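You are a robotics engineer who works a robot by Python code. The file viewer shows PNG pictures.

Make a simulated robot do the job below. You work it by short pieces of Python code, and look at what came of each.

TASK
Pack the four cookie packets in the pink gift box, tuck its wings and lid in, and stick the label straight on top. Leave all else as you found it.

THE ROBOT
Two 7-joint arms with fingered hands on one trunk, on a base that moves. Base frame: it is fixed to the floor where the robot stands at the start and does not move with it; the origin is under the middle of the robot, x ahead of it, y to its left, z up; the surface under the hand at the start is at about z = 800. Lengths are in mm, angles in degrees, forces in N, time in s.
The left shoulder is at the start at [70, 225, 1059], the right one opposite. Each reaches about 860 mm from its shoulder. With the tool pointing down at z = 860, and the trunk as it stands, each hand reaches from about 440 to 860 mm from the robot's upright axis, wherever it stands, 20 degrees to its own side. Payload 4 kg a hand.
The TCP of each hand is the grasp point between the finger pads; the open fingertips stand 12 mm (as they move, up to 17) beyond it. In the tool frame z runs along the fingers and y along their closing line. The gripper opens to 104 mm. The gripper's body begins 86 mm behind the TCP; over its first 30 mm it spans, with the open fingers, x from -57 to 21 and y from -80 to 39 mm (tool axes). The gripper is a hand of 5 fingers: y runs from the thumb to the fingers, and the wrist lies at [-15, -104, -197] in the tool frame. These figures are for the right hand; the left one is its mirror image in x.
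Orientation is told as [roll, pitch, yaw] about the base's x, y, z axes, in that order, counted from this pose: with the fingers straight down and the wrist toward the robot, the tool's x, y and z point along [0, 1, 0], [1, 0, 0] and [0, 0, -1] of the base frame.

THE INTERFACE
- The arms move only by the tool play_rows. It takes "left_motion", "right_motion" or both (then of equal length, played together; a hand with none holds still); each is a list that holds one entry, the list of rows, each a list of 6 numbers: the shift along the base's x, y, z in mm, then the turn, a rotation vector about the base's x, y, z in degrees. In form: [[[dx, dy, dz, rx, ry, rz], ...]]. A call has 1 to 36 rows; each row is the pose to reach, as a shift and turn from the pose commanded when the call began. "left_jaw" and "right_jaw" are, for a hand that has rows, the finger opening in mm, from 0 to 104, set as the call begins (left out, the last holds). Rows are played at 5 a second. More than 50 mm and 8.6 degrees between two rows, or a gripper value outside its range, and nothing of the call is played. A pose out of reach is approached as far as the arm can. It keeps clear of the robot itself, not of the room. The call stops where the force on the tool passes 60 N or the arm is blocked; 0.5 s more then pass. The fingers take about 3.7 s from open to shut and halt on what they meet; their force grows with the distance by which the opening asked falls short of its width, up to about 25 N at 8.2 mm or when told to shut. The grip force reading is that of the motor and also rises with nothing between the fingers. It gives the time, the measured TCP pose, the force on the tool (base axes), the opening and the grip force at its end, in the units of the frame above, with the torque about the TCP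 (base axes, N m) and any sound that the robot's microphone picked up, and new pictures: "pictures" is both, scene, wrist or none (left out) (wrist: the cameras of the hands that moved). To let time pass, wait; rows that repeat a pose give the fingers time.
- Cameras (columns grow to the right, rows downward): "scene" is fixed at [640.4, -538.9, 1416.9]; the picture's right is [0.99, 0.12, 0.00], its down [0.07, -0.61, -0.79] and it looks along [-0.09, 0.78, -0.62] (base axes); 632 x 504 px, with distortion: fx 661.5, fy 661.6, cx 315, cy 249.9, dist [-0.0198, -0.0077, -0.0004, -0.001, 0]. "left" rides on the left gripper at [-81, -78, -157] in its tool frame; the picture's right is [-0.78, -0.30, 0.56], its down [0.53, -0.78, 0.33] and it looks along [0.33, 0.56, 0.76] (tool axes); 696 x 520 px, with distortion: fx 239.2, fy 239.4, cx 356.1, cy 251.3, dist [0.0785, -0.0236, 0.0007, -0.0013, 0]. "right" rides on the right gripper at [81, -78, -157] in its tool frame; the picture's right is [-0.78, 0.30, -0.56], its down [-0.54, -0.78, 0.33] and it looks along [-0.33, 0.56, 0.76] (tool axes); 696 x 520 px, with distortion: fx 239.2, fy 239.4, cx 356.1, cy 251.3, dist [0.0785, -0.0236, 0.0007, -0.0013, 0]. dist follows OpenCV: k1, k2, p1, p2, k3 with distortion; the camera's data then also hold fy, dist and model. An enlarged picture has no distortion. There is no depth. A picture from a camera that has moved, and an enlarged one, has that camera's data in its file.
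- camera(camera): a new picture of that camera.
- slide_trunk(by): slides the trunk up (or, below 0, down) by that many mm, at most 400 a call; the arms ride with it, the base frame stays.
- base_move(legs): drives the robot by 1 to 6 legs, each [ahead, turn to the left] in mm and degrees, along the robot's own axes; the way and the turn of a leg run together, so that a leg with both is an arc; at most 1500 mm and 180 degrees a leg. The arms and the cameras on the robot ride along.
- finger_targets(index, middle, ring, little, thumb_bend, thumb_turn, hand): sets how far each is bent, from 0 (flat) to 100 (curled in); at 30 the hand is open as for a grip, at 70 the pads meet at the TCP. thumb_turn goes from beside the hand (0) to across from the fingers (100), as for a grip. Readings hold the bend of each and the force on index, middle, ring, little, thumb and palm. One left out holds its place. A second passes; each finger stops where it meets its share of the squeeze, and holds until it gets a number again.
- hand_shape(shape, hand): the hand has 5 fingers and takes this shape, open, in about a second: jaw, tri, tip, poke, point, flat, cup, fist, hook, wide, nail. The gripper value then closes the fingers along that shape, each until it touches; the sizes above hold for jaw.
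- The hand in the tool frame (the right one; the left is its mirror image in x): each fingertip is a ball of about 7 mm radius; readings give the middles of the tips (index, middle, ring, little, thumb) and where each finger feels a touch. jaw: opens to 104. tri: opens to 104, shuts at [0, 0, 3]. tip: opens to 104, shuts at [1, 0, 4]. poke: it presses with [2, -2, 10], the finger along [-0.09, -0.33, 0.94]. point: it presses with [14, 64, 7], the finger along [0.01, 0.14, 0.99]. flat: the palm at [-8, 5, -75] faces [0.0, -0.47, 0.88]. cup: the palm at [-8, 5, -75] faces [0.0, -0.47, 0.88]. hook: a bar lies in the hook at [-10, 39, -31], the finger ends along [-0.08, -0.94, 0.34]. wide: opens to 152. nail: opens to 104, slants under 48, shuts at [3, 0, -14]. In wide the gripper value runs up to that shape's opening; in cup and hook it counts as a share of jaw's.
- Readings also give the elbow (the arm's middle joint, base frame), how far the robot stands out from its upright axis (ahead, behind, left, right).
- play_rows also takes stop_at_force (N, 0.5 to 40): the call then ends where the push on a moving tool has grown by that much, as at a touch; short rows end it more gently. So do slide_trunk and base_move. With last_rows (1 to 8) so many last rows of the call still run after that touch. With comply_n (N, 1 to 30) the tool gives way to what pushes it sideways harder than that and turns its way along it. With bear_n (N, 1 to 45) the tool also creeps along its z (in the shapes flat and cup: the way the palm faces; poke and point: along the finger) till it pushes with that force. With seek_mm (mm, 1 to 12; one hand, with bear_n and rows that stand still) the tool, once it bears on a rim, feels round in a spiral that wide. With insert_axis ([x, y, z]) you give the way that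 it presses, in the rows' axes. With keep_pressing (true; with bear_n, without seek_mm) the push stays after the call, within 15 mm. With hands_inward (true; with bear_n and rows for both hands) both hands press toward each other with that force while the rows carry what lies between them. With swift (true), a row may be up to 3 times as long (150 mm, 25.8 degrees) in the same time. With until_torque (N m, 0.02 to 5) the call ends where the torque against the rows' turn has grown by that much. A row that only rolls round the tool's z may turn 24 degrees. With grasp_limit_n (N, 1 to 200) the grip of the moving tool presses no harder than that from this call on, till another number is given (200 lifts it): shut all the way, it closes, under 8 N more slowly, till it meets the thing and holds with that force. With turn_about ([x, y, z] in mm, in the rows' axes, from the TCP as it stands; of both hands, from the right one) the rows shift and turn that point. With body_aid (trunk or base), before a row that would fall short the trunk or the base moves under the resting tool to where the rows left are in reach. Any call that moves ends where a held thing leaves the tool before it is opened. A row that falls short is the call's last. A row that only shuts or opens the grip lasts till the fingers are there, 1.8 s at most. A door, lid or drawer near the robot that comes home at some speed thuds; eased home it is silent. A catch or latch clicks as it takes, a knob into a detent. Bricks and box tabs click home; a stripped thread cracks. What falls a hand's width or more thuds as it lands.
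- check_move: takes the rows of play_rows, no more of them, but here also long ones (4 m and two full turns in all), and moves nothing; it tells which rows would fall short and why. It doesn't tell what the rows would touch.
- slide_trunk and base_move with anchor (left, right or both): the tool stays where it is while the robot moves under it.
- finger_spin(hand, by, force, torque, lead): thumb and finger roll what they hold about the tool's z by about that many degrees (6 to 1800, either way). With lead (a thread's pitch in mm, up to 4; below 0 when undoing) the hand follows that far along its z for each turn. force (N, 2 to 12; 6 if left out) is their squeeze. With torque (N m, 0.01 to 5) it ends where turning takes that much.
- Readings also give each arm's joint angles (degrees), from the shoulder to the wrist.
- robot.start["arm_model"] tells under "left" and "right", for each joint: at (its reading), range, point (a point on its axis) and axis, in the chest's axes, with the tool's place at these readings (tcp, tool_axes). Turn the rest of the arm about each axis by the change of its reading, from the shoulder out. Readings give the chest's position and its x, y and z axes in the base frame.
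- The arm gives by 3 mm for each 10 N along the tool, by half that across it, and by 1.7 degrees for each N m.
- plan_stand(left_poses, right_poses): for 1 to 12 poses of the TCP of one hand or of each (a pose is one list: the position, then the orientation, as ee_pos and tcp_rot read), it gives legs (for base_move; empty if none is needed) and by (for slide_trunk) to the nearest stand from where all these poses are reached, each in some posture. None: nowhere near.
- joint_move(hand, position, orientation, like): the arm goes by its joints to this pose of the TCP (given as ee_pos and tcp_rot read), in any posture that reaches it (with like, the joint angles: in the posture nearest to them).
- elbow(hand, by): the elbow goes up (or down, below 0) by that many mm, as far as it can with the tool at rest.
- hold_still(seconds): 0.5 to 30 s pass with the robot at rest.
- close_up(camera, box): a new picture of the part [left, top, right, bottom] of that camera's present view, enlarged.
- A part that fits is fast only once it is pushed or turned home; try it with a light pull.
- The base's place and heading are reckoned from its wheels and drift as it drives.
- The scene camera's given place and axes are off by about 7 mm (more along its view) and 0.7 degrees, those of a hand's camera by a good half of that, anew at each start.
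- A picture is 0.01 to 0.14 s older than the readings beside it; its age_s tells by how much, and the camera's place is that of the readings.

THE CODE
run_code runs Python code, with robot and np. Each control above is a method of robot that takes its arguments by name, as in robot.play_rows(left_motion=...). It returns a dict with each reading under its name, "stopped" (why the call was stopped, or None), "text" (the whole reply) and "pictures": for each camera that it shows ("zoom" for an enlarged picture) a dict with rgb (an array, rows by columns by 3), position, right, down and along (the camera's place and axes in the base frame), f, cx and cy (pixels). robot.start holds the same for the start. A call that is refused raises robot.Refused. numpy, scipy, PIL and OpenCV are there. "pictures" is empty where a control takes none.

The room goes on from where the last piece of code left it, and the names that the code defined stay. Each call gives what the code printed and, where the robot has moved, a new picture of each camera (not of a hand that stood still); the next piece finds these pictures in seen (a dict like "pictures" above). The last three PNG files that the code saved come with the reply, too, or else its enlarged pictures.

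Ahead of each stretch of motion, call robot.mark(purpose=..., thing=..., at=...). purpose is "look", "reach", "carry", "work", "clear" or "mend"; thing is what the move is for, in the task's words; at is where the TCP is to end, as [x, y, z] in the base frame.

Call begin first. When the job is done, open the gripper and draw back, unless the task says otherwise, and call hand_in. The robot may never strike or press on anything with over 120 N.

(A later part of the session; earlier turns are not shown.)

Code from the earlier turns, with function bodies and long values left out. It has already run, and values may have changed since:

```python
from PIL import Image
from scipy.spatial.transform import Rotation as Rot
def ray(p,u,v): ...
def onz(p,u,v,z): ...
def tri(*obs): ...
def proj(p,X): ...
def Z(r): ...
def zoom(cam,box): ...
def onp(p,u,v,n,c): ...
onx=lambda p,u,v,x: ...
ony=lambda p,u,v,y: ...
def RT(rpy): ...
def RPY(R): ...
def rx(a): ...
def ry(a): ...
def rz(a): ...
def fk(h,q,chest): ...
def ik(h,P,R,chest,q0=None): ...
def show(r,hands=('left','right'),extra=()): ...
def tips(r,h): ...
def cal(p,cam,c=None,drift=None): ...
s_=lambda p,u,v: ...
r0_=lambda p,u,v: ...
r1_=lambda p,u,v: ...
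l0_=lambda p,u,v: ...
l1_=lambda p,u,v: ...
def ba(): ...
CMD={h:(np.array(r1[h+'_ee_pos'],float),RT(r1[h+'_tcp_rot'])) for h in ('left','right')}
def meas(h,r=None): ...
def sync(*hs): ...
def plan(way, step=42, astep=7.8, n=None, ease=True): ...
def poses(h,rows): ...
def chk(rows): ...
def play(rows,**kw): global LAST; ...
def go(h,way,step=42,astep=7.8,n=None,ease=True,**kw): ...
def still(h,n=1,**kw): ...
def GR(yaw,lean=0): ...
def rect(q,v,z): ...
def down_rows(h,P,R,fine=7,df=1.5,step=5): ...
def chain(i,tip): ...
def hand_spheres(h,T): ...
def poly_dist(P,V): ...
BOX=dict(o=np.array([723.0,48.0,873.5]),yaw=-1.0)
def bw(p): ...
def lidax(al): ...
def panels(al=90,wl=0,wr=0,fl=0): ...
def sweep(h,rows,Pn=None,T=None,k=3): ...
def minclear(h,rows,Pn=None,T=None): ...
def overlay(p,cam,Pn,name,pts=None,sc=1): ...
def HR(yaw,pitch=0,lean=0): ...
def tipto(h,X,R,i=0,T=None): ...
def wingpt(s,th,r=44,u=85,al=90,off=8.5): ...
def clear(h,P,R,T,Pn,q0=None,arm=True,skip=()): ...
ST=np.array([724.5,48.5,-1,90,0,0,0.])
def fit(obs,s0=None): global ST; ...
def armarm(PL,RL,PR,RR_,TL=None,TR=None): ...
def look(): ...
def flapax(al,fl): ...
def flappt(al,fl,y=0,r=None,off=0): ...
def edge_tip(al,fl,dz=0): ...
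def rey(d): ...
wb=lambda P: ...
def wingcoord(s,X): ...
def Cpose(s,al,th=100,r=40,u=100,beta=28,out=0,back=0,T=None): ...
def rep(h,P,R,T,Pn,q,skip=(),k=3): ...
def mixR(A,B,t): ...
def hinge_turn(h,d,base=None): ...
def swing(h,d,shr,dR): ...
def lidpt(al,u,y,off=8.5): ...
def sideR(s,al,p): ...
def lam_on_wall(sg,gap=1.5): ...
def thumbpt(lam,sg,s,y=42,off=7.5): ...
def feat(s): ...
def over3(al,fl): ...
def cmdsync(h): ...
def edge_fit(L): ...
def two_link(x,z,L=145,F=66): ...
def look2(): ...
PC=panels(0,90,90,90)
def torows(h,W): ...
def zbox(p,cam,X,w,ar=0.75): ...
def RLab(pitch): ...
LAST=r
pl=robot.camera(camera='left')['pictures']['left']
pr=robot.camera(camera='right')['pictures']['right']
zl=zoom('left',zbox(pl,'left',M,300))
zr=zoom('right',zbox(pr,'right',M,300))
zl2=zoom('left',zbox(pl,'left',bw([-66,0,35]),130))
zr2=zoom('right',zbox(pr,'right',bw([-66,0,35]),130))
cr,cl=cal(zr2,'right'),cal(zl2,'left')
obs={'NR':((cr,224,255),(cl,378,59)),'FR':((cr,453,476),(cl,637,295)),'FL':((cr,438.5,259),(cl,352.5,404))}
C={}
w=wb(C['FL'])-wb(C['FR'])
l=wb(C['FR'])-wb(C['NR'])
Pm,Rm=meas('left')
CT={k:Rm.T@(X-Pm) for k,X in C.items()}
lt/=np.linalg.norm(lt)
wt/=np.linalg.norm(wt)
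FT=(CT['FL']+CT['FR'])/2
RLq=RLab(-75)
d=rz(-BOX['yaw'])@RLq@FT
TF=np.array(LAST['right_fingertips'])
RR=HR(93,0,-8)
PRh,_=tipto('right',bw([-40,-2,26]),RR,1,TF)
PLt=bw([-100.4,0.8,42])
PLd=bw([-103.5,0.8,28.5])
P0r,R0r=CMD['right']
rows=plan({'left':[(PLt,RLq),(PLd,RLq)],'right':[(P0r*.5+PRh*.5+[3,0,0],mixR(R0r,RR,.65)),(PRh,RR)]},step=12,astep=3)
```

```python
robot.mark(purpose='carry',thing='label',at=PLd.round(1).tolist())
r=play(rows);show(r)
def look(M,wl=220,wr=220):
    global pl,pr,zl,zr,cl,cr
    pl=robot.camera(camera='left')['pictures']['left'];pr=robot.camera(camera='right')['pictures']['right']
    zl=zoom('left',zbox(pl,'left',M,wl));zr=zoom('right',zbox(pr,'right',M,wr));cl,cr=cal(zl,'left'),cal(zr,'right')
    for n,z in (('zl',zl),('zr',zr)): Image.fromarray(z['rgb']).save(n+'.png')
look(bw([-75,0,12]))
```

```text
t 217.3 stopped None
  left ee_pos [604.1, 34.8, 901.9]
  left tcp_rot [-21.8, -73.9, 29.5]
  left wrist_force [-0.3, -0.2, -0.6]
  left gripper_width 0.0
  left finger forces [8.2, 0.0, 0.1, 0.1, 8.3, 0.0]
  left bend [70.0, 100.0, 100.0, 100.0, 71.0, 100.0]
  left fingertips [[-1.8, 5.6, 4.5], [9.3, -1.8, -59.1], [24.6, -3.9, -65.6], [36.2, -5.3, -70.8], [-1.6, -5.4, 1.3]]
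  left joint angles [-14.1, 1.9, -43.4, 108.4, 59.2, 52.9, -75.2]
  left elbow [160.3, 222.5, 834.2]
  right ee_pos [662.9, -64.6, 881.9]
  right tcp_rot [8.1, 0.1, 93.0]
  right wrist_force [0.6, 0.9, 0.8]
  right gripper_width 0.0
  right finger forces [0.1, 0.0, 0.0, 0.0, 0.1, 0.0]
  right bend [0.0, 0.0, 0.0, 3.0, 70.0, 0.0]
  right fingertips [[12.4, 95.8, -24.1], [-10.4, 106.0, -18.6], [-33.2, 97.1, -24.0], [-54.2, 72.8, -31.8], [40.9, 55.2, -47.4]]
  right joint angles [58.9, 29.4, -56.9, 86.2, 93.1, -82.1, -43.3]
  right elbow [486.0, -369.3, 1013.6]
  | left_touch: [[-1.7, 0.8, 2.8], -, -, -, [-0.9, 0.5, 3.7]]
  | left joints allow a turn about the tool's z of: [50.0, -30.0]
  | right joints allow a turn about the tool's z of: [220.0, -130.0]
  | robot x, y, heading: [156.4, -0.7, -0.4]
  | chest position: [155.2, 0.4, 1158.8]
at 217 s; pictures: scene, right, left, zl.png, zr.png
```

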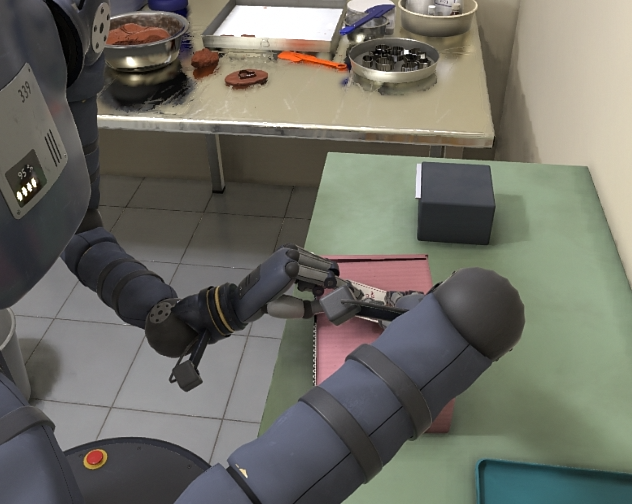

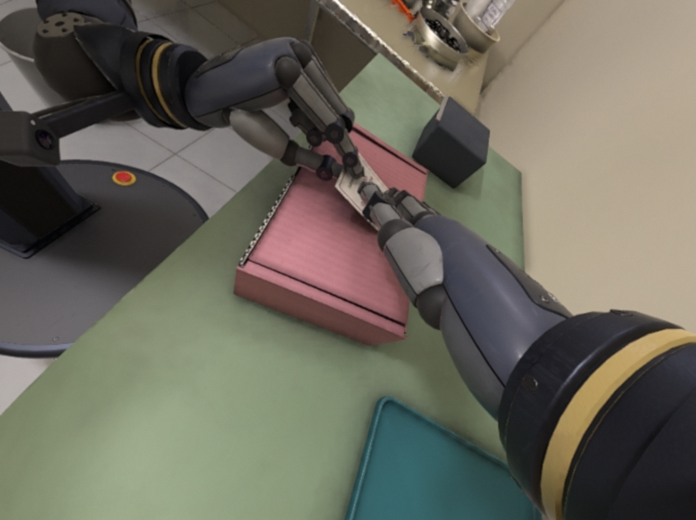

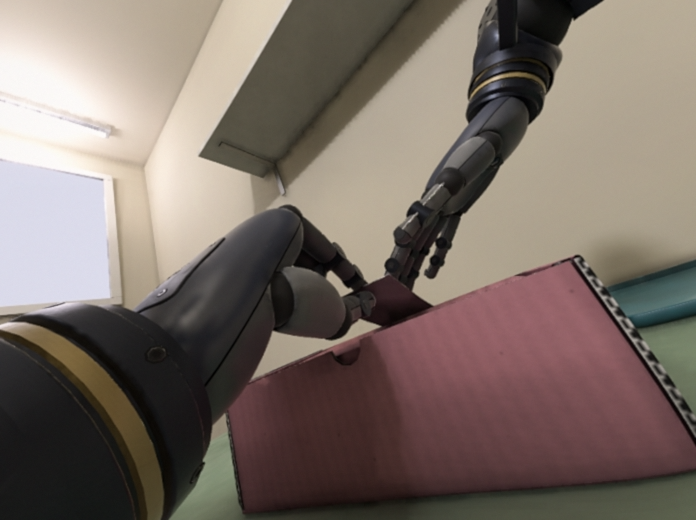

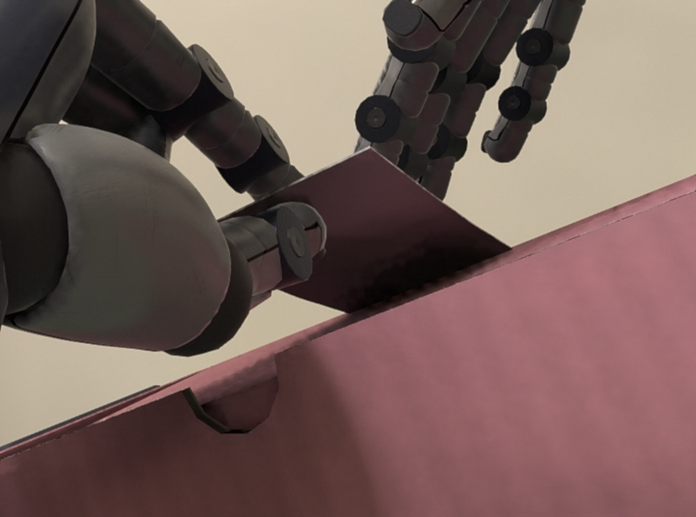

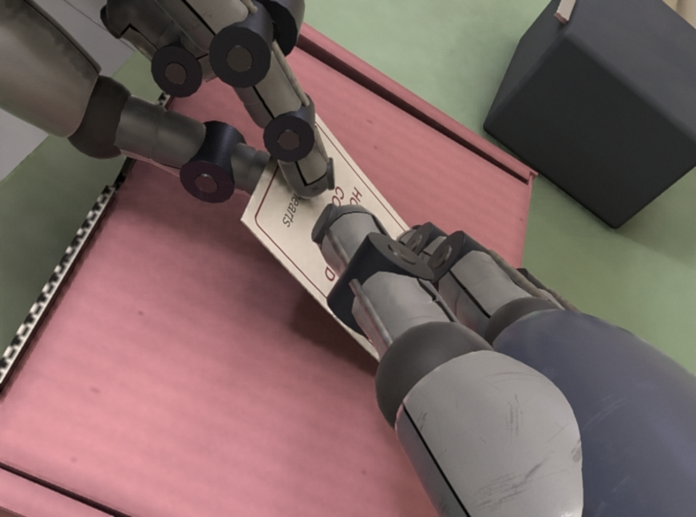

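```python
NR,e=tri((cr,241,219.5),(cl,370,147));print('NR',wb(NR),e)
def edgept(pa,uv,pb,uv1,uv2):
    o,d=ray(pa,*uv);o2,d1=ray(pb,*uv1);_,d2=ray(pb,*uv2);n=np.cross(d1,d2);return o+d*((o2-o)@n)/(d@n)
print('right edge',wb(edgept(cr,(241,219.5),cl,(370,147),(438,198))),wb(edgept(cr,(320,303),cl,(438,198),(512,248))),wb(edgept(cr,(378,362),cl,(438,198),(512,248))))
ps=robot.camera(camera='scene')['pictures']['scene'];zs=zoom('scene',zbox(ps,'scene',bw([-70,10,10]),130));Image.fromarray(zs['rgb']).save('zs.png')
for a,b in (((0,467),(75,505)),((532,185),(522,265))):
    A,B=wb(onz(cr,*a,873)),wb(onz(cr,*b,873));print(A,B,np.degrees(np.arctan2(*(B-A)[1::-1])))
```

```text
NR [-113.1  -30.8   32.5] [0.8, 0.8]
right edge [-113.3  -30.6   33.4] [-81.8 -31.   19.9] [-55.4 -31.6   9.7]
[-139.2 -108.1    0. ] [-119.6 -109.4    0. ] -4.060521254183034
[ -1.6 107.7   0. ] [-1.3 57.5  0. ] -89.73741413995025
at 217 s; pictures: zs.png
```

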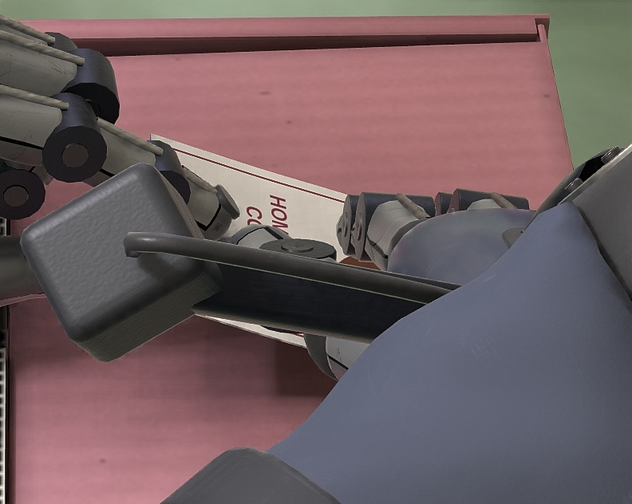

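```python
P,R=CMD['right']
robot.mark(purpose='work',thing='label (press its far end onto the lid)',at=(P+[0,0,-24]).round(1).tolist())
dz=[5,10,14.5,17,18.5,20,21.3,22.6,24,25.3,26.6]
ex=rz(BOX['yaw'])@np.array([-2.5,0,0])
rows={'right':np.array([np.r_[ex*min(1,d/15)+[0,0,-d],0,0,0] for d in dz])}
r=play(rows,stop_at_force=4.5);show(r)
print([wb(x) for x in tips(r,'right')])
look(bw([-75,0,12]))
zs=zoom('scene',zbox(ps,'scene',bw([-70,10,10]),130));Image.fromarray(zs['rgb']).save('zs.png')
```

```text
t 220.0 stopped None
  left ee_pos [604.2, 34.7, 901.9]
  left tcp_rot [-21.8, -73.9, 29.4]
  left wrist_force [0.8, 0.1, -1.7]
  left gripper_width 0.0
  left finger forces [7.7, 0.0, 0.1, 0.0, 8.3, 0.0]
  left bend [70.0, 100.0, 100.0, 100.0, 71.0, 100.0]
  left fingertips [[-1.8, 5.6, 4.5], [9.3, -1.8, -59.1], [24.6, -3.9, -65.6], [36.2, -5.3, -70.8], [-1.3, -6.3, 2.6]]
  left joint angles [-14.1, 1.9, -43.4, 108.3, 59.2, 52.9, -75.2]
  left elbow [159.4, 221.6, 836.2]
  right ee_pos [661.0, -65.5, 857.5]
  right tcp_rot [7.9, -0.8, 93.0]
  right wrist_force [-1.0, -1.5, 4.7]
  right gripper_width 0.0
  right finger forces [0.0, 2.9, 1.2, 0.1, 0.0, 0.1]
  right bend [0.0, 0.0, 0.0, 3.0, 70.0, 0.0]
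  right fingertips [[12.4, 95.8, -24.1], [-10.2, 106.6, -21.5], [-32.0, 98.6, -25.3], [-54.2, 72.8, -31.8], [40.9, 55.2, -47.4]]
  right joint angles [56.2, 29.6, -57.1, 85.5, 92.2, -79.9, -45.9]
  right elbow [475.0, -373.1, 1003.3]
  | left_touch: [[-1.7, 0.2, 2.9], -, -, -, [-1.0, -0.1, 3.0]]
  | right_touch: [-, [-10.6, 106.6, -16.2], [-32.8, 98.0, -19.0], -, -]
  | right joints allow a turn about the tool's z of: [200.0, -130.0]
  | robot x, y, heading: [156.4, -0.7, -0.4]
  | chest position: [155.0, 0.3, 1158.8]
[array([-63.2,  -9.8,  11.4]), array([-40.5,  -0.3,   5.9]), array([-19. ,  -9.8,   6.5]), array([  2.2, -37. ,   9.6]), array([-90.8, -49. ,  37.8])]
at 220 s; pictures: scene, right, zl.png, zr.png, zs.png
```

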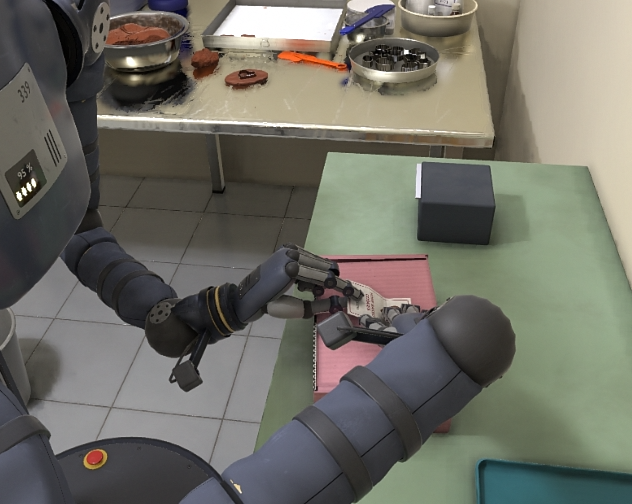

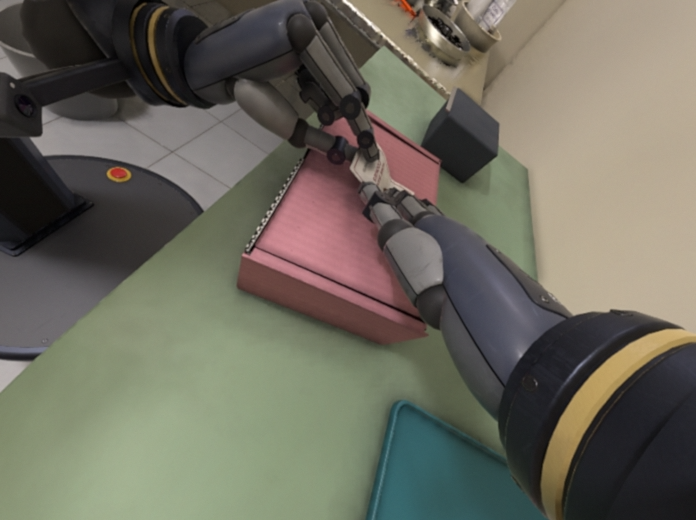

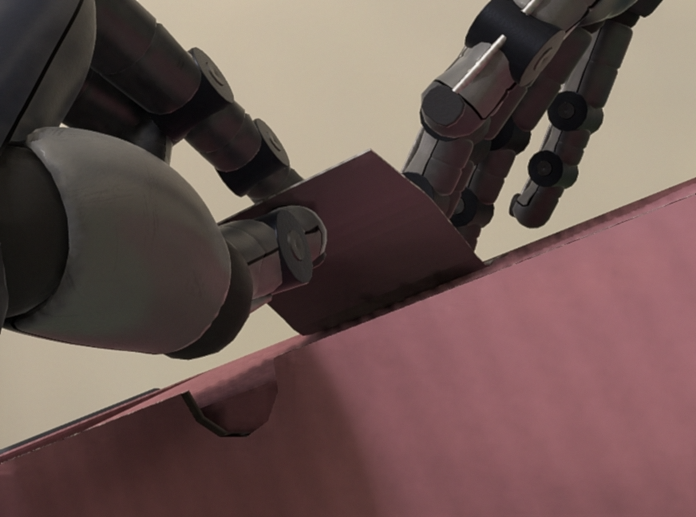

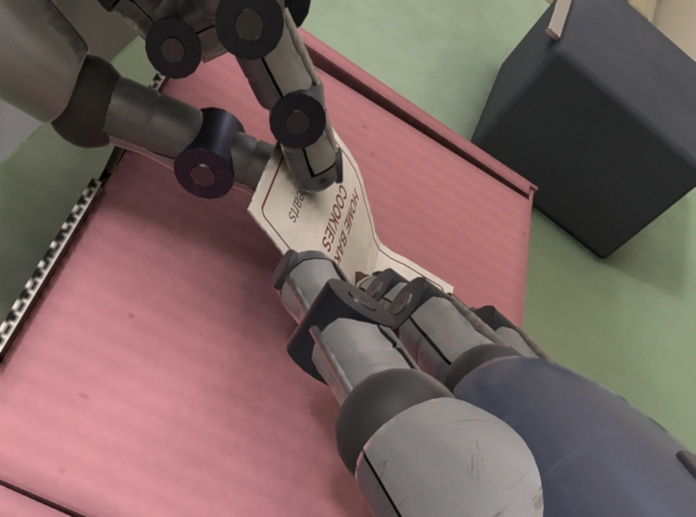

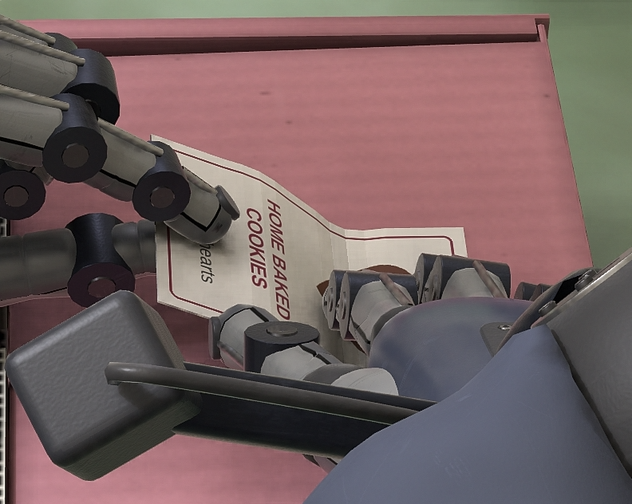

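```python
P,R=CMD['left'];bx=rz(BOX['yaw'])@np.array([1,0,0.])
robot.mark(purpose='clear',thing='label',at=(P-36*bx).round(1).tolist())
rows={'left':np.array([np.r_[-d*bx+[0,0,z],0,0,0] for d,z in ((0,0.3),(0,1),(1,2),(5,2),(12,2),(20,2),(29,3),(36,5))])}
chk(rows)
r=play(rows,left_jaw=14,stop_at_force=4);show(r)
look(bw([-75,0,12]))
zs=zoom('scene',zbox(ps,'scene',bw([-70,10,10]),130));Image.fromarray(zs['rgb']).save('zs.png')
```

```text
8 rows: every row is in reach
left fingertips at the last pose, as now bent (base frame): [[574.0, 29.0, 911.0], [510.0, 32.0, 919.0], [501.0, 47.0, 918.0], [495.0, 58.0, 917.0], [569.0, 29.0, 901.0]]
t 222.8 stopped stopped in row 7 (left hand): the force on the tool changed by as much as was asked; the commanded pose now lies on the row's line, as far along as the tool got
  left ee_pos [593.0, 34.0, 904.0]
  left tcp_rot [-21.9, -73.9, 29.5]
  left wrist_force [0.6, -0.5, -0.7]
  left gripper_width 14.9
  left finger forces [0.0, 0.0, 0.0, 0.0, 0.6, 0.0]
  left bend [65.0, 93.0, 95.0, 96.0, 65.0, 100.0]
  left fingertips [[-0.8, 14.5, 4.0], [9.5, -3.8, -47.0], [24.8, -6.2, -55.0], [36.3, -7.9, -62.8], [-0.1, -12.4, 2.1]]
  left joint angles [-15.8, 2.1, -44.3, 109.6, 58.1, 53.4, -75.4]
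  left elbow [150.4, 224.6, 837.2]
  right ee_pos [658.2, -64.4, 859.8]
  right tcp_rot [7.8, -1.7, 93.6]
  right wrist_force [-1.3, 0.2, 2.8]
  right gripper_width 0.0
  right finger forces [0.0, 2.8, 0.0, 0.0, 0.1, 0.0]
  right bend [0.0, 1.0, 0.0, 3.0, 70.0, 0.0]
  right fingertips [[12.4, 95.8, -24.1], [-11.6, 105.3, -18.2], [-32.7, 96.7, -22.6], [-55.2, 72.5, -32.8], [40.9, 55.2, -47.4]]
  right joint angles [55.9, 29.7, -56.7, 85.6, 92.8, -79.9, -46.7]
  right elbow [475.4, -377.0, 1001.0]
  | left_touch: [-, -, -, -, [-1.4, -4.8, 3.2]]
  | right_touch: [-, [-11.8, 103.2, -12.9], -, -, -]
  | left joints allow a turn about the tool's z of: [50.0, -30.0]
  | robot x, y, heading: [156.3, -0.7, -0.4]
  | chest position: [154.8, 0.3, 1158.8]
  | stopped in row 7 (left hand): the force on the tool changed by as much as was asked; the commanded pose now lies on the row's line, as far along as the tool got
at 223 s; pictures: scene, left, zl.png, zr.png, zs.png
```

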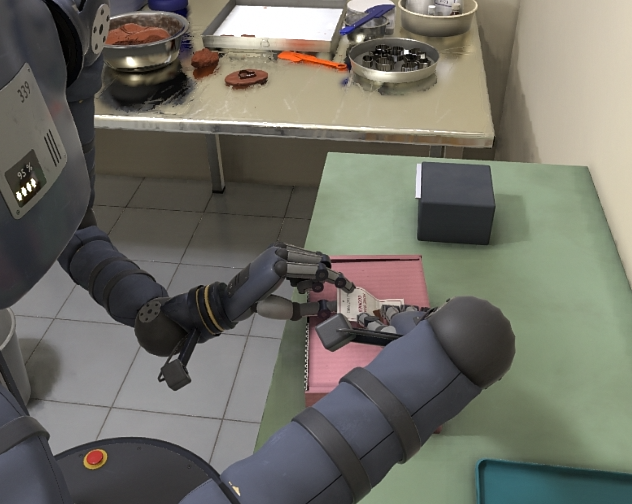

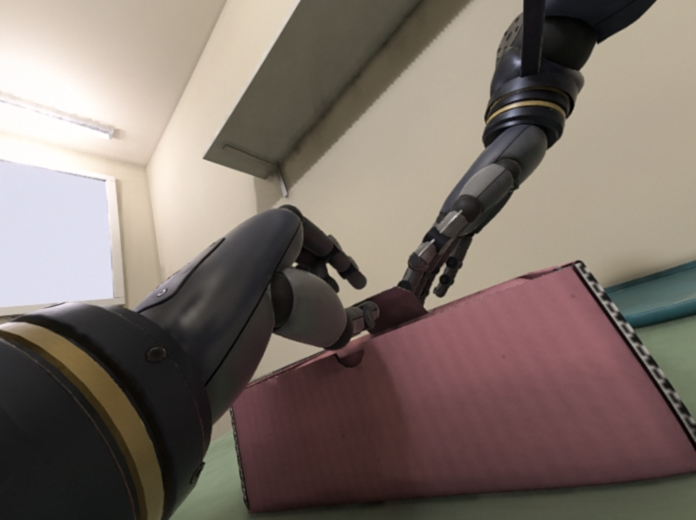

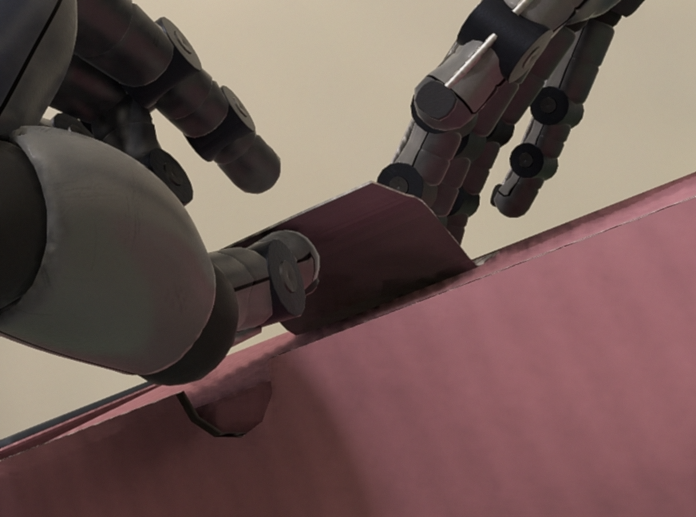

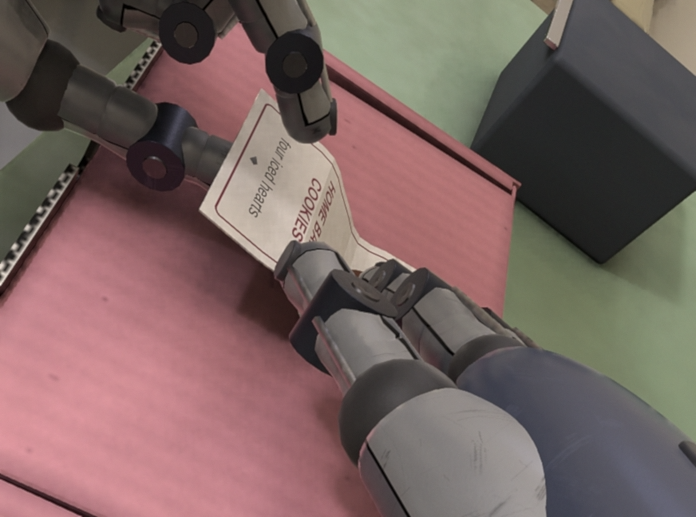

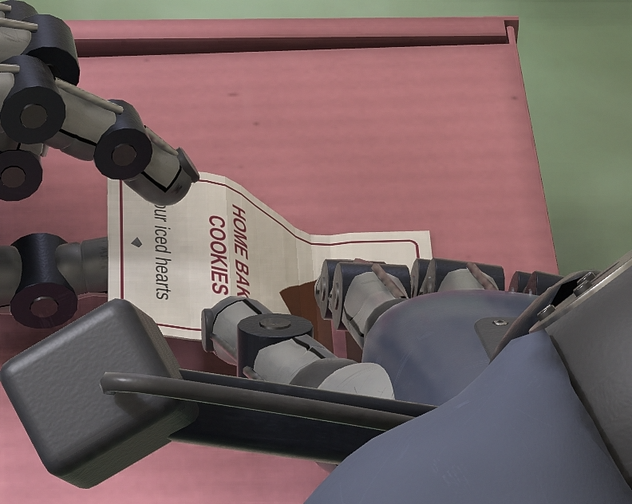

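```python
ps=robot.camera(camera='scene')['pictures']['scene']
cs=cal(zs,'scene')
print('BL corner now',wb(onz(cs,518,18,873)),'before',wb(onz(cs,550,16,873)))
print('label FL now',wb(onz(cs,429,231,873)),'before',wb(onz(cs,464,227,873)))
print('label kink now',wb(onz(cs,310,234,872.5)),'before',wb(onz(cs,345,230,872.5)))
print('diamond',tri((cs,137,242),(cr,254,160)),wb(tri((cs,137,242),(cr,254,160))[0]))
print('NR',wb(tri((cl,373,181),(cr,199,209))[0]),'NL',wb(tri((cs,108,168),(cr,262,89))[0]))
Pm,Rm=meas('left');print('touch',wb(Pm+Rm@np.array([-1.4,-4.8,3.2])),'tips',[wb(x) for x in tips(LAST,'left')[[0,4]]])
print([wb(x) for x in tips(LAST,'right')])
z1=zoom('scene',[280,235,480,445]);z2=zoom('right',[220,100,480,360])
Image.fromarray(z1['rgb']).save('z1.png');Image.fromarray(z2['rgb']).save('z2.png')
z3=zoom('left',zbox(pl,'left',bw([-105,0,15]),120));Image.fromarray(z3['rgb']).save('z3.png')
cmdsync('left');cmdsync('right')
```

```text
BL corner now [ -6.9 115.2   0. ] before [  2. 116.   0.]
label FL now [-40.2  28.9   0. ] before [-31.1  30.2   0. ]
label kink now [-70.3  28.7  -0.5] before [-61.3  30.1  -0.5]
diamond (array([594.3,  34.9, 894.6]), [0.4, 0.4]) [-114.9    1.9   21.6]
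NR [-122.5  -32.1   25.5] NL [-121.6   20.    30. ]
touch [-114.4   -0.7   25.7] tips [array([-108.7,    2. ,   44. ]), array([-117.5,   -0.2,   18.6])]
[array([-66.9,  -8.8,  15.2]), array([-43.5,  -0.3,   6.4]), array([-22.5, -10.1,   7.6]), array([ -0.1, -35.7,  13.9]), array([-94.2, -48.8,  40.9])]
left commanded - measured [-0.2 -0.9 -1.3]
right commanded - measured [ 1.2 -0.1 -2.6]
at 223 s; pictures: scene, z1.png, z2.png, z3.png
```

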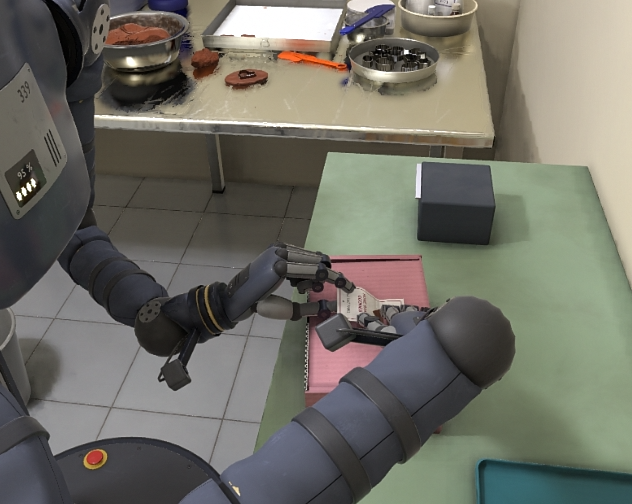

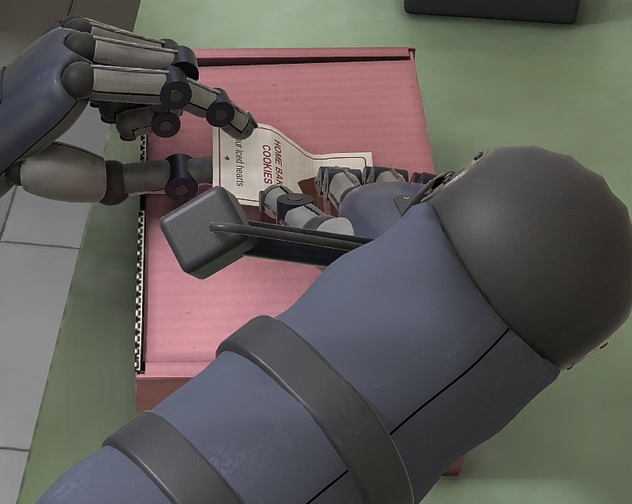

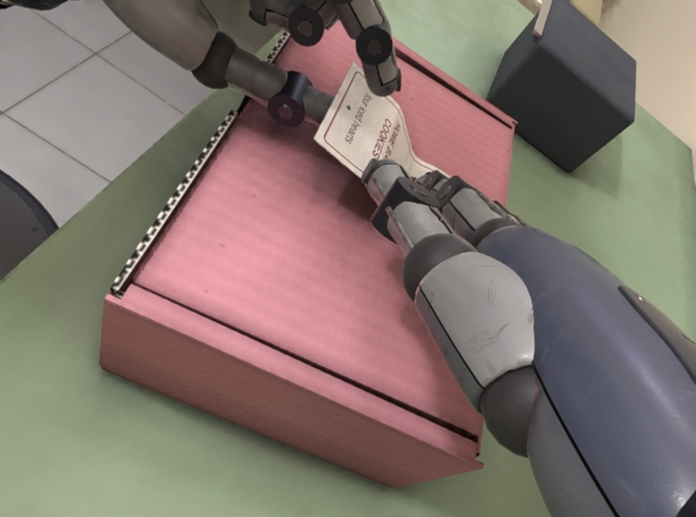

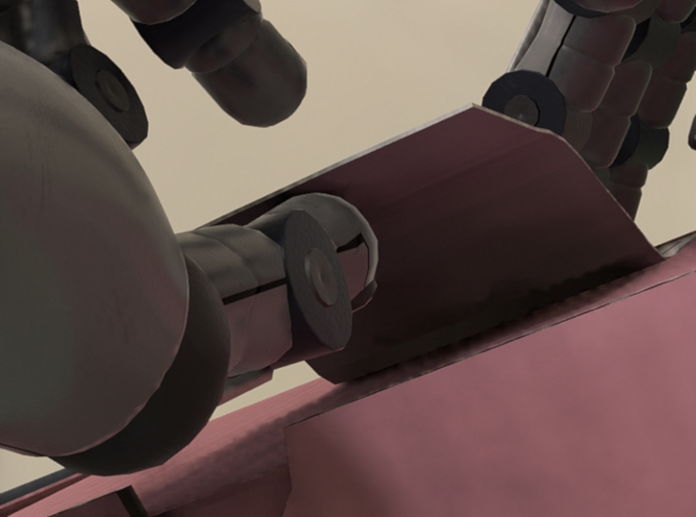

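```python
BOX['o']=BOX['o']+rz(BOX['yaw'])@np.array([-9,-1,0.]);ST[:2]=BOX['o'][:2]
PC={k:np.array(V)+rz(BOX['yaw'])@np.array([-9,-1,0.]) for k,V in PC.items()}
by=rz(BOX['yaw'])@np.array([0,1,0.])
def pitched(R,a): return Rot.from_rotvec(np.radians(a)*by).as_matrix()@R
TLo=np.array(LAST['left_fingertips']);P,R=CMD['left']
print('thumb',wb(P+R@TLo[4]))
steps=[(-110,16.5,5),(-111.5,15,12),(-112.5,14,19),(-113.5,13.3,26),(-115,13,32),(-117,13,36),(-120,13,38),(-124,13.3,38),(-129,14,38),(-134,15,38)]
W=[tipto('left',bw([x,0.5,z]),pitched(R,a),4,TLo) for x,z,a in steps]
rowsL=torows('left',W);chk(rowsL)
Pr,Rr=CMD['right'];mt=Pr+Rr@TF[1];print('middle cmd',wb(mt),RPY(Rr))
RR2=HR(93,0,3);PR2,_=tipto('right',bw([-35.5,0,-8]),RR2,1,TF);print([wb(PR2+RR2@x) for x in TF])
q=None
for a,A in W:
    o,q=clear('left',a,A,TLo,PC,q);print(wb(a),wb(a+A@TLo[0]),sorted(o.items(),key=lambda x:x[1][0])[0],armarm(a,A,PR2+[0,0,8],RR2),np.round(q))
```

```text
thumb [-108.7   -0.1   17.3]
10 rows: every row is in reach
left fingertips at the last pose, as now bent (base frame): [[588.0, 34.0, 903.0], [542.0, 36.0, 932.0], [532.0, 51.0, 936.0], [524.0, 61.0, 940.0], [566.0, 29.0, 887.0]]
middle cmd [-34.3   1.2   4.3] [ 7.8 -1.7 93.6]
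[array([-59.2,  -8.7,  -3.7]), array([-35.5,   0. ,  -8. ]), array([-13.6, -10.3,  -1.4]), array([  5.3, -35.9,   7.5]), array([-91.4, -47.3,  18.1])]
[-107.8    1.9   28.8] [-99.1   2.7  41.1] ('lid', (np.float64(3.4), 'thumbM')) (32.7, 'indexD', 'indexM') [-18.  -0. -43. 113.  63.  49. -81.]
[-107.8    1.9   26.9] [-97.7   2.7  38.1] ('lid', (np.float64(4.9), 'thumbM')) (30.6, 'indexD', 'indexM') [-22.  -5. -40. 117.  71.  43. -92.]
[-107.4    1.9   25.4] [-96.    2.7  35.2] ('lid', (np.float64(5.0), 'thumbD')) (28.5, 'indexD', 'indexM') [ -25.  -10.  -38.  121.   81.   39. -105.]
[-107.     1.9   24. ] [-94.5   2.7  32.3] ('lid', (np.float64(4.3), 'thumbD')) (26.3, 'indexD', 'indexM') [ -25.  -14.  -38.  124.   94.   40. -121.]
[-107.4    1.9   22.9] [-94.1   2.7  29.9] ('lid', (np.float64(4.0), 'thumbD')) (25.4, 'indexD', 'indexM') [ -25.  -16.  -38.  126.  105.   44. -133.]
[-108.8    1.9   22.4] [-95.    2.7  28.4] ('lid', (np.float64(4.0), 'thumbD')) (25.8, 'indexD', 'indexM') [ -24.  -18.  -38.  127.  110.   47. -140.]
[-111.4    1.9   22.1] [-97.5   2.7  27.7] ('lid', (np.float64(4.0), 'thumbD')) (27.7, 'indexD', 'indexM') [ -24.  -19.  -38.  128.  112.   49. -143.]
[-115.4    1.9   22.4] [-101.5    2.7   28. ] ('lid', (np.float64(4.3), 'thumbD')) (31.3, 'indexD', 'indexM') [ -24.  -19.  -39.  128.  111.   49. -143.]
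[-120.4    1.9   23.1] [-106.5    2.7   28.7] ('lid', (np.float64(5.0), 'thumbD')) (35.9, 'indexD', 'indexM') [ -25.  -19.  -40.  129.  110.   49. -142.]
[-125.4    1.9   24.1] [-111.5    2.7   29.7] ('lid', (np.float64(6.0), 'thumbD')) (39.3, 'indexD', 'thumbD') [ -26.  -18.  -40.  129.  110.   49. -142.]
at 223 s; pictures: scene
```

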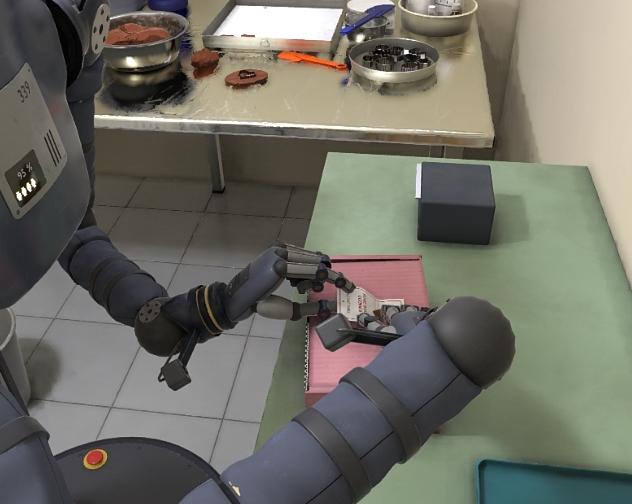

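```python
RR2=HR(93.6,-1,2);PR2,_=tipto('right',bw([-34.3,1.0,-5.5]),RR2,1,TF)
robot.mark(purpose='work',thing='label (press its far end, hold the box)',at=PR2.round(1).tolist())
r=go('right',[(PR2,RR2)],step=4,astep=3);show(r)
print([wb(x) for x in tips(r,'right')])
look(bw([-75,0,12]))
zs=zoom('scene',zbox(ps,'scene',bw([-70,10,10]),130));Image.fromarray(zs['rgb']).save('zs.png')
```

```text
t 224.8 stopped None
  left ee_pos [592.6, 33.8, 904.0]
  left tcp_rot [-21.8, -73.9, 29.4]
  left wrist_force [-0.8, 0.9, 0.9]
  left gripper_width 14.9
  left finger forces [0.0, 0.1, 0.0, 0.1, 0.7, 0.0]
  left bend [65.0, 93.0, 95.0, 96.0, 65.0, 100.0]
  left fingertips [[-0.8, 14.5, 4.0], [9.5, -3.8, -47.0], [24.8, -6.2, -55.0], [36.3, -7.9, -62.8], [0.2, -14.5, 3.4]]
  left joint angles [-15.8, 2.1, -44.3, 109.5, 58.1, 53.4, -75.4]
  left elbow [150.4, 224.6, 837.2]
  right ee_pos [662.2, -65.9, 850.5]
  right tcp_rot [-2.1, -2.0, 93.5]
  right wrist_force [-0.9, -1.9, 7.8]
  right gripper_width 0.0
  right finger forces [0.7, 6.7, 0.2, 0.0, 0.1, 0.1]
  right bend [0.0, 0.0, 0.0, 3.0, 70.0, 0.0]
  right fingertips [[11.5, 95.7, -25.8], [-11.2, 108.8, -23.1], [-32.8, 97.5, -25.0], [-54.7, 72.4, -32.6], [40.9, 55.2, -47.4]]
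  right joint angles [52.8, 33.0, -56.4, 93.2, 86.2, -72.4, -47.9]
  right elbow [460.7, -388.0, 995.4]
  | left_touch: [-, -, -, -, [-0.9, -8.3, 2.6]]
  | right_touch: [[11.7, 96.5, -19.4], [-12.2, 109.7, -17.8], -, -, -]
  | right joints allow a turn about the tool's z of: [120.0, -140.0]
  | robot x, y, heading: [156.4, -0.7, -0.4]
  | chest position: [154.3, -0.5, 1159.4]
[array([-57.4,  -9.8,   6.2]), array([-33.9,   2.1,   4.8]), array([-13.1, -10.5,   7.1]), array([  7.1, -37.1,  14.6]), array([-89.8, -49.2,  25.3])]
at 225 s; pictures: scene, right, zl.png, zr.png, zs.png
```

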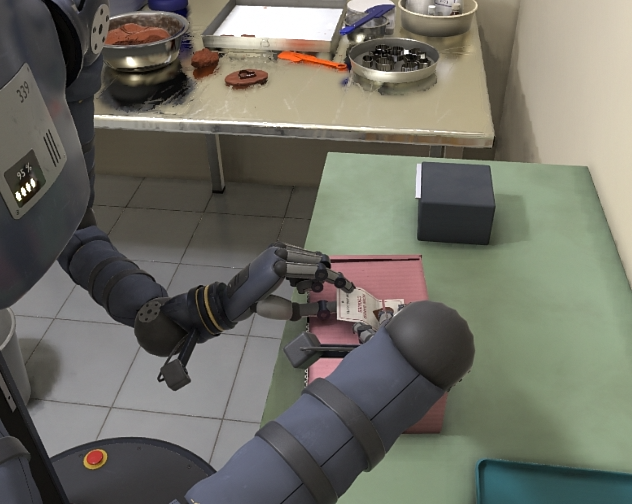

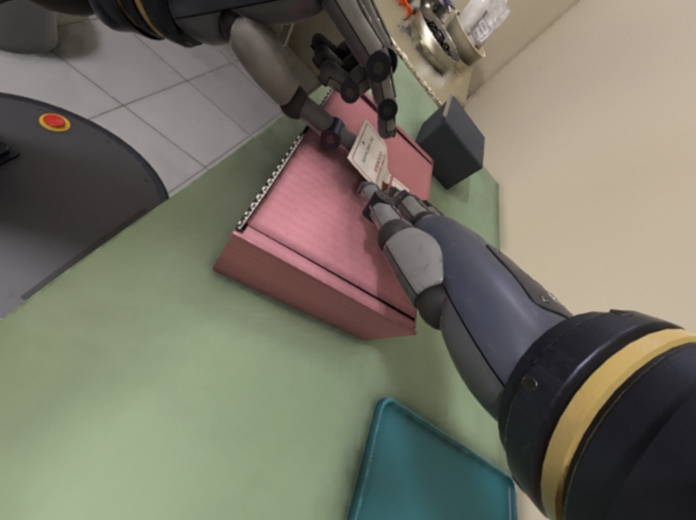

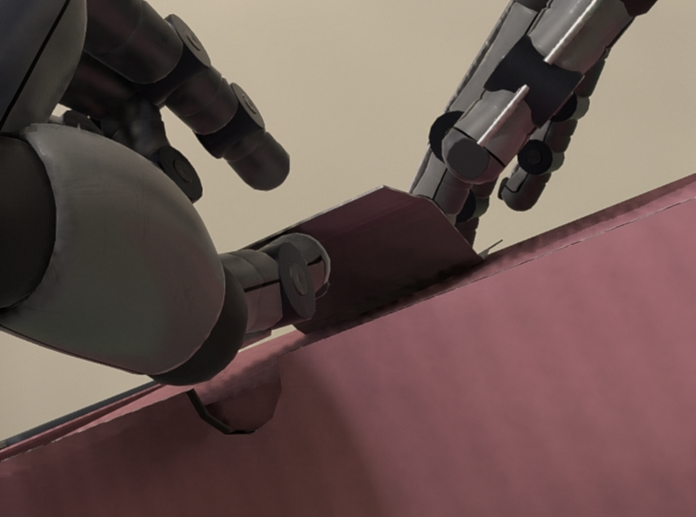

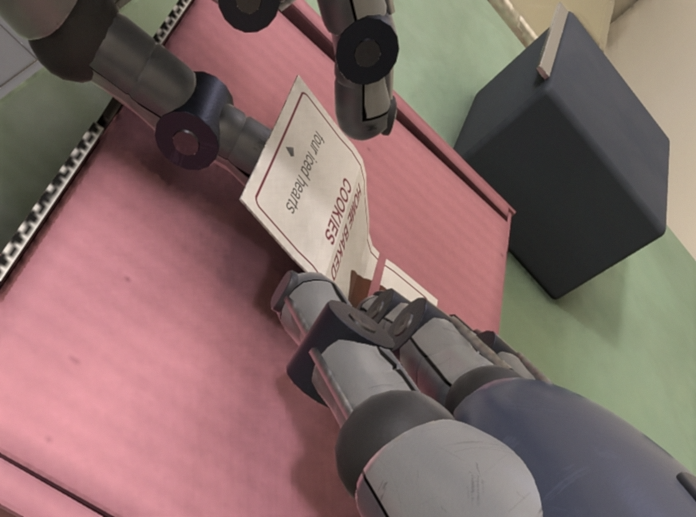

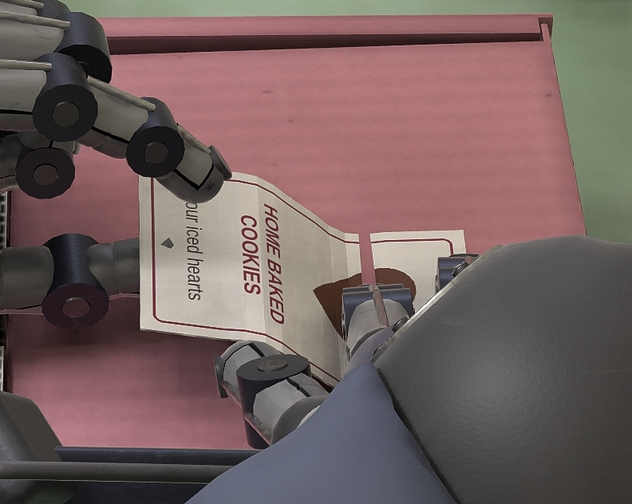

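```python
TLo=np.array(LAST['left_fingertips']);P,R=CMD['left']
print('thumb',wb(P+R@TLo[4]),wb(tips(LAST,'left')[4]))
steps=[(-108.5,15.3,5),(-110,15,12),(-111.5,14.7,19),(-113,14.5,26),(-114.5,14.3,32),(-116.5,14,36),(-119,14,38),(-122,14,38)]
W=[tipto('left',bw([x,0.3,z]),pitched(R,a),4,TLo) for x,z,a in steps]
robot.mark(purpose='clear',thing='label (peel the thumb off its glue)',at=W[-1][0].round(1).tolist())
r=play(torows('left',W),stop_at_force=5);show(r)
print([wb(x) for x in tips(r,'left')[[0,4]]],[wb(x) for x in tips(r,'right')])
look(bw([-85,0,12]))
zs=zoom('scene',zbox(ps,'scene',bw([-70,10,10]),130));Image.fromarray(zs['rgb']).save('zs.png')
```

```text
thumb [-108.     0.    14.9] [-108.2    0.7   16.2]
t 227.0 stopped None
  left ee_pos [587.2, 33.0, 898.6]
  left tcp_rot [-4.5, -37.1, 13.8]
  left wrist_force [0.1, 0.6, 0.3]
  left gripper_width 14.5
  left finger forces [0.0, 0.0, 0.0, 0.0, 0.0, 0.1]
  left bend [65.0, 93.0, 95.0, 96.0, 65.0, 100.0]
  left fingertips [[-0.8, 14.5, 4.0], [9.5, -3.8, -47.0], [24.8, -6.2, -55.0], [36.3, -7.9, -62.8], [0.2, -14.5, 3.4]]
  left joint angles [-11.1, -5.2, -46.4, 128.8, 115.3, 67.5, -134.6]
  left elbow [178.8, 179.6, 839.9]
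  right ee_pos [663.0, -62.4, 851.9]
  right tcp_rot [-2.3, -2.3, 93.6]
  right wrist_force [-0.6, 1.4, 8.9]
  right gripper_width 0.0
  right finger forces [0.0, 9.2, 0.1, 0.0, 0.0, 0.1]
  right bend [0.0, 0.0, 0.0, 2.0, 70.0, 0.0]
  right fingertips [[11.8, 96.1, -24.3], [-10.2, 106.4, -20.0], [-32.8, 97.5, -25.0], [-54.7, 72.4, -32.6], [40.9, 55.2, -47.4]]
  right joint angles [52.8, 32.9, -56.3, 93.2, 86.5, -72.4, -48.0]
  right elbow [458.7, -387.9, 992.3]
  | right_touch: [-, [-9.9, 106.3, -16.3], -, -, -]
  | left joints allow a turn about the tool's z of: [50.0, 0.0]
  | robot x, y, heading: [156.3, -0.7, -0.4]
  | chest position: [154.4, 0.0, 1159.3]
[array([-99.3,   2.5,  31.2]), array([-122.6,    0.7,   14.1])] [array([-56.7,  -6.1,   6.5]), array([-34. ,   3.1,   3.5]), array([-12.1,  -7.2,   9.1]), array([  8. , -33.8,  16.5]), array([-88.9, -46.2,  26.8])]
at 227 s; pictures: scene, left, zl.png, zr.png, zs.png
```

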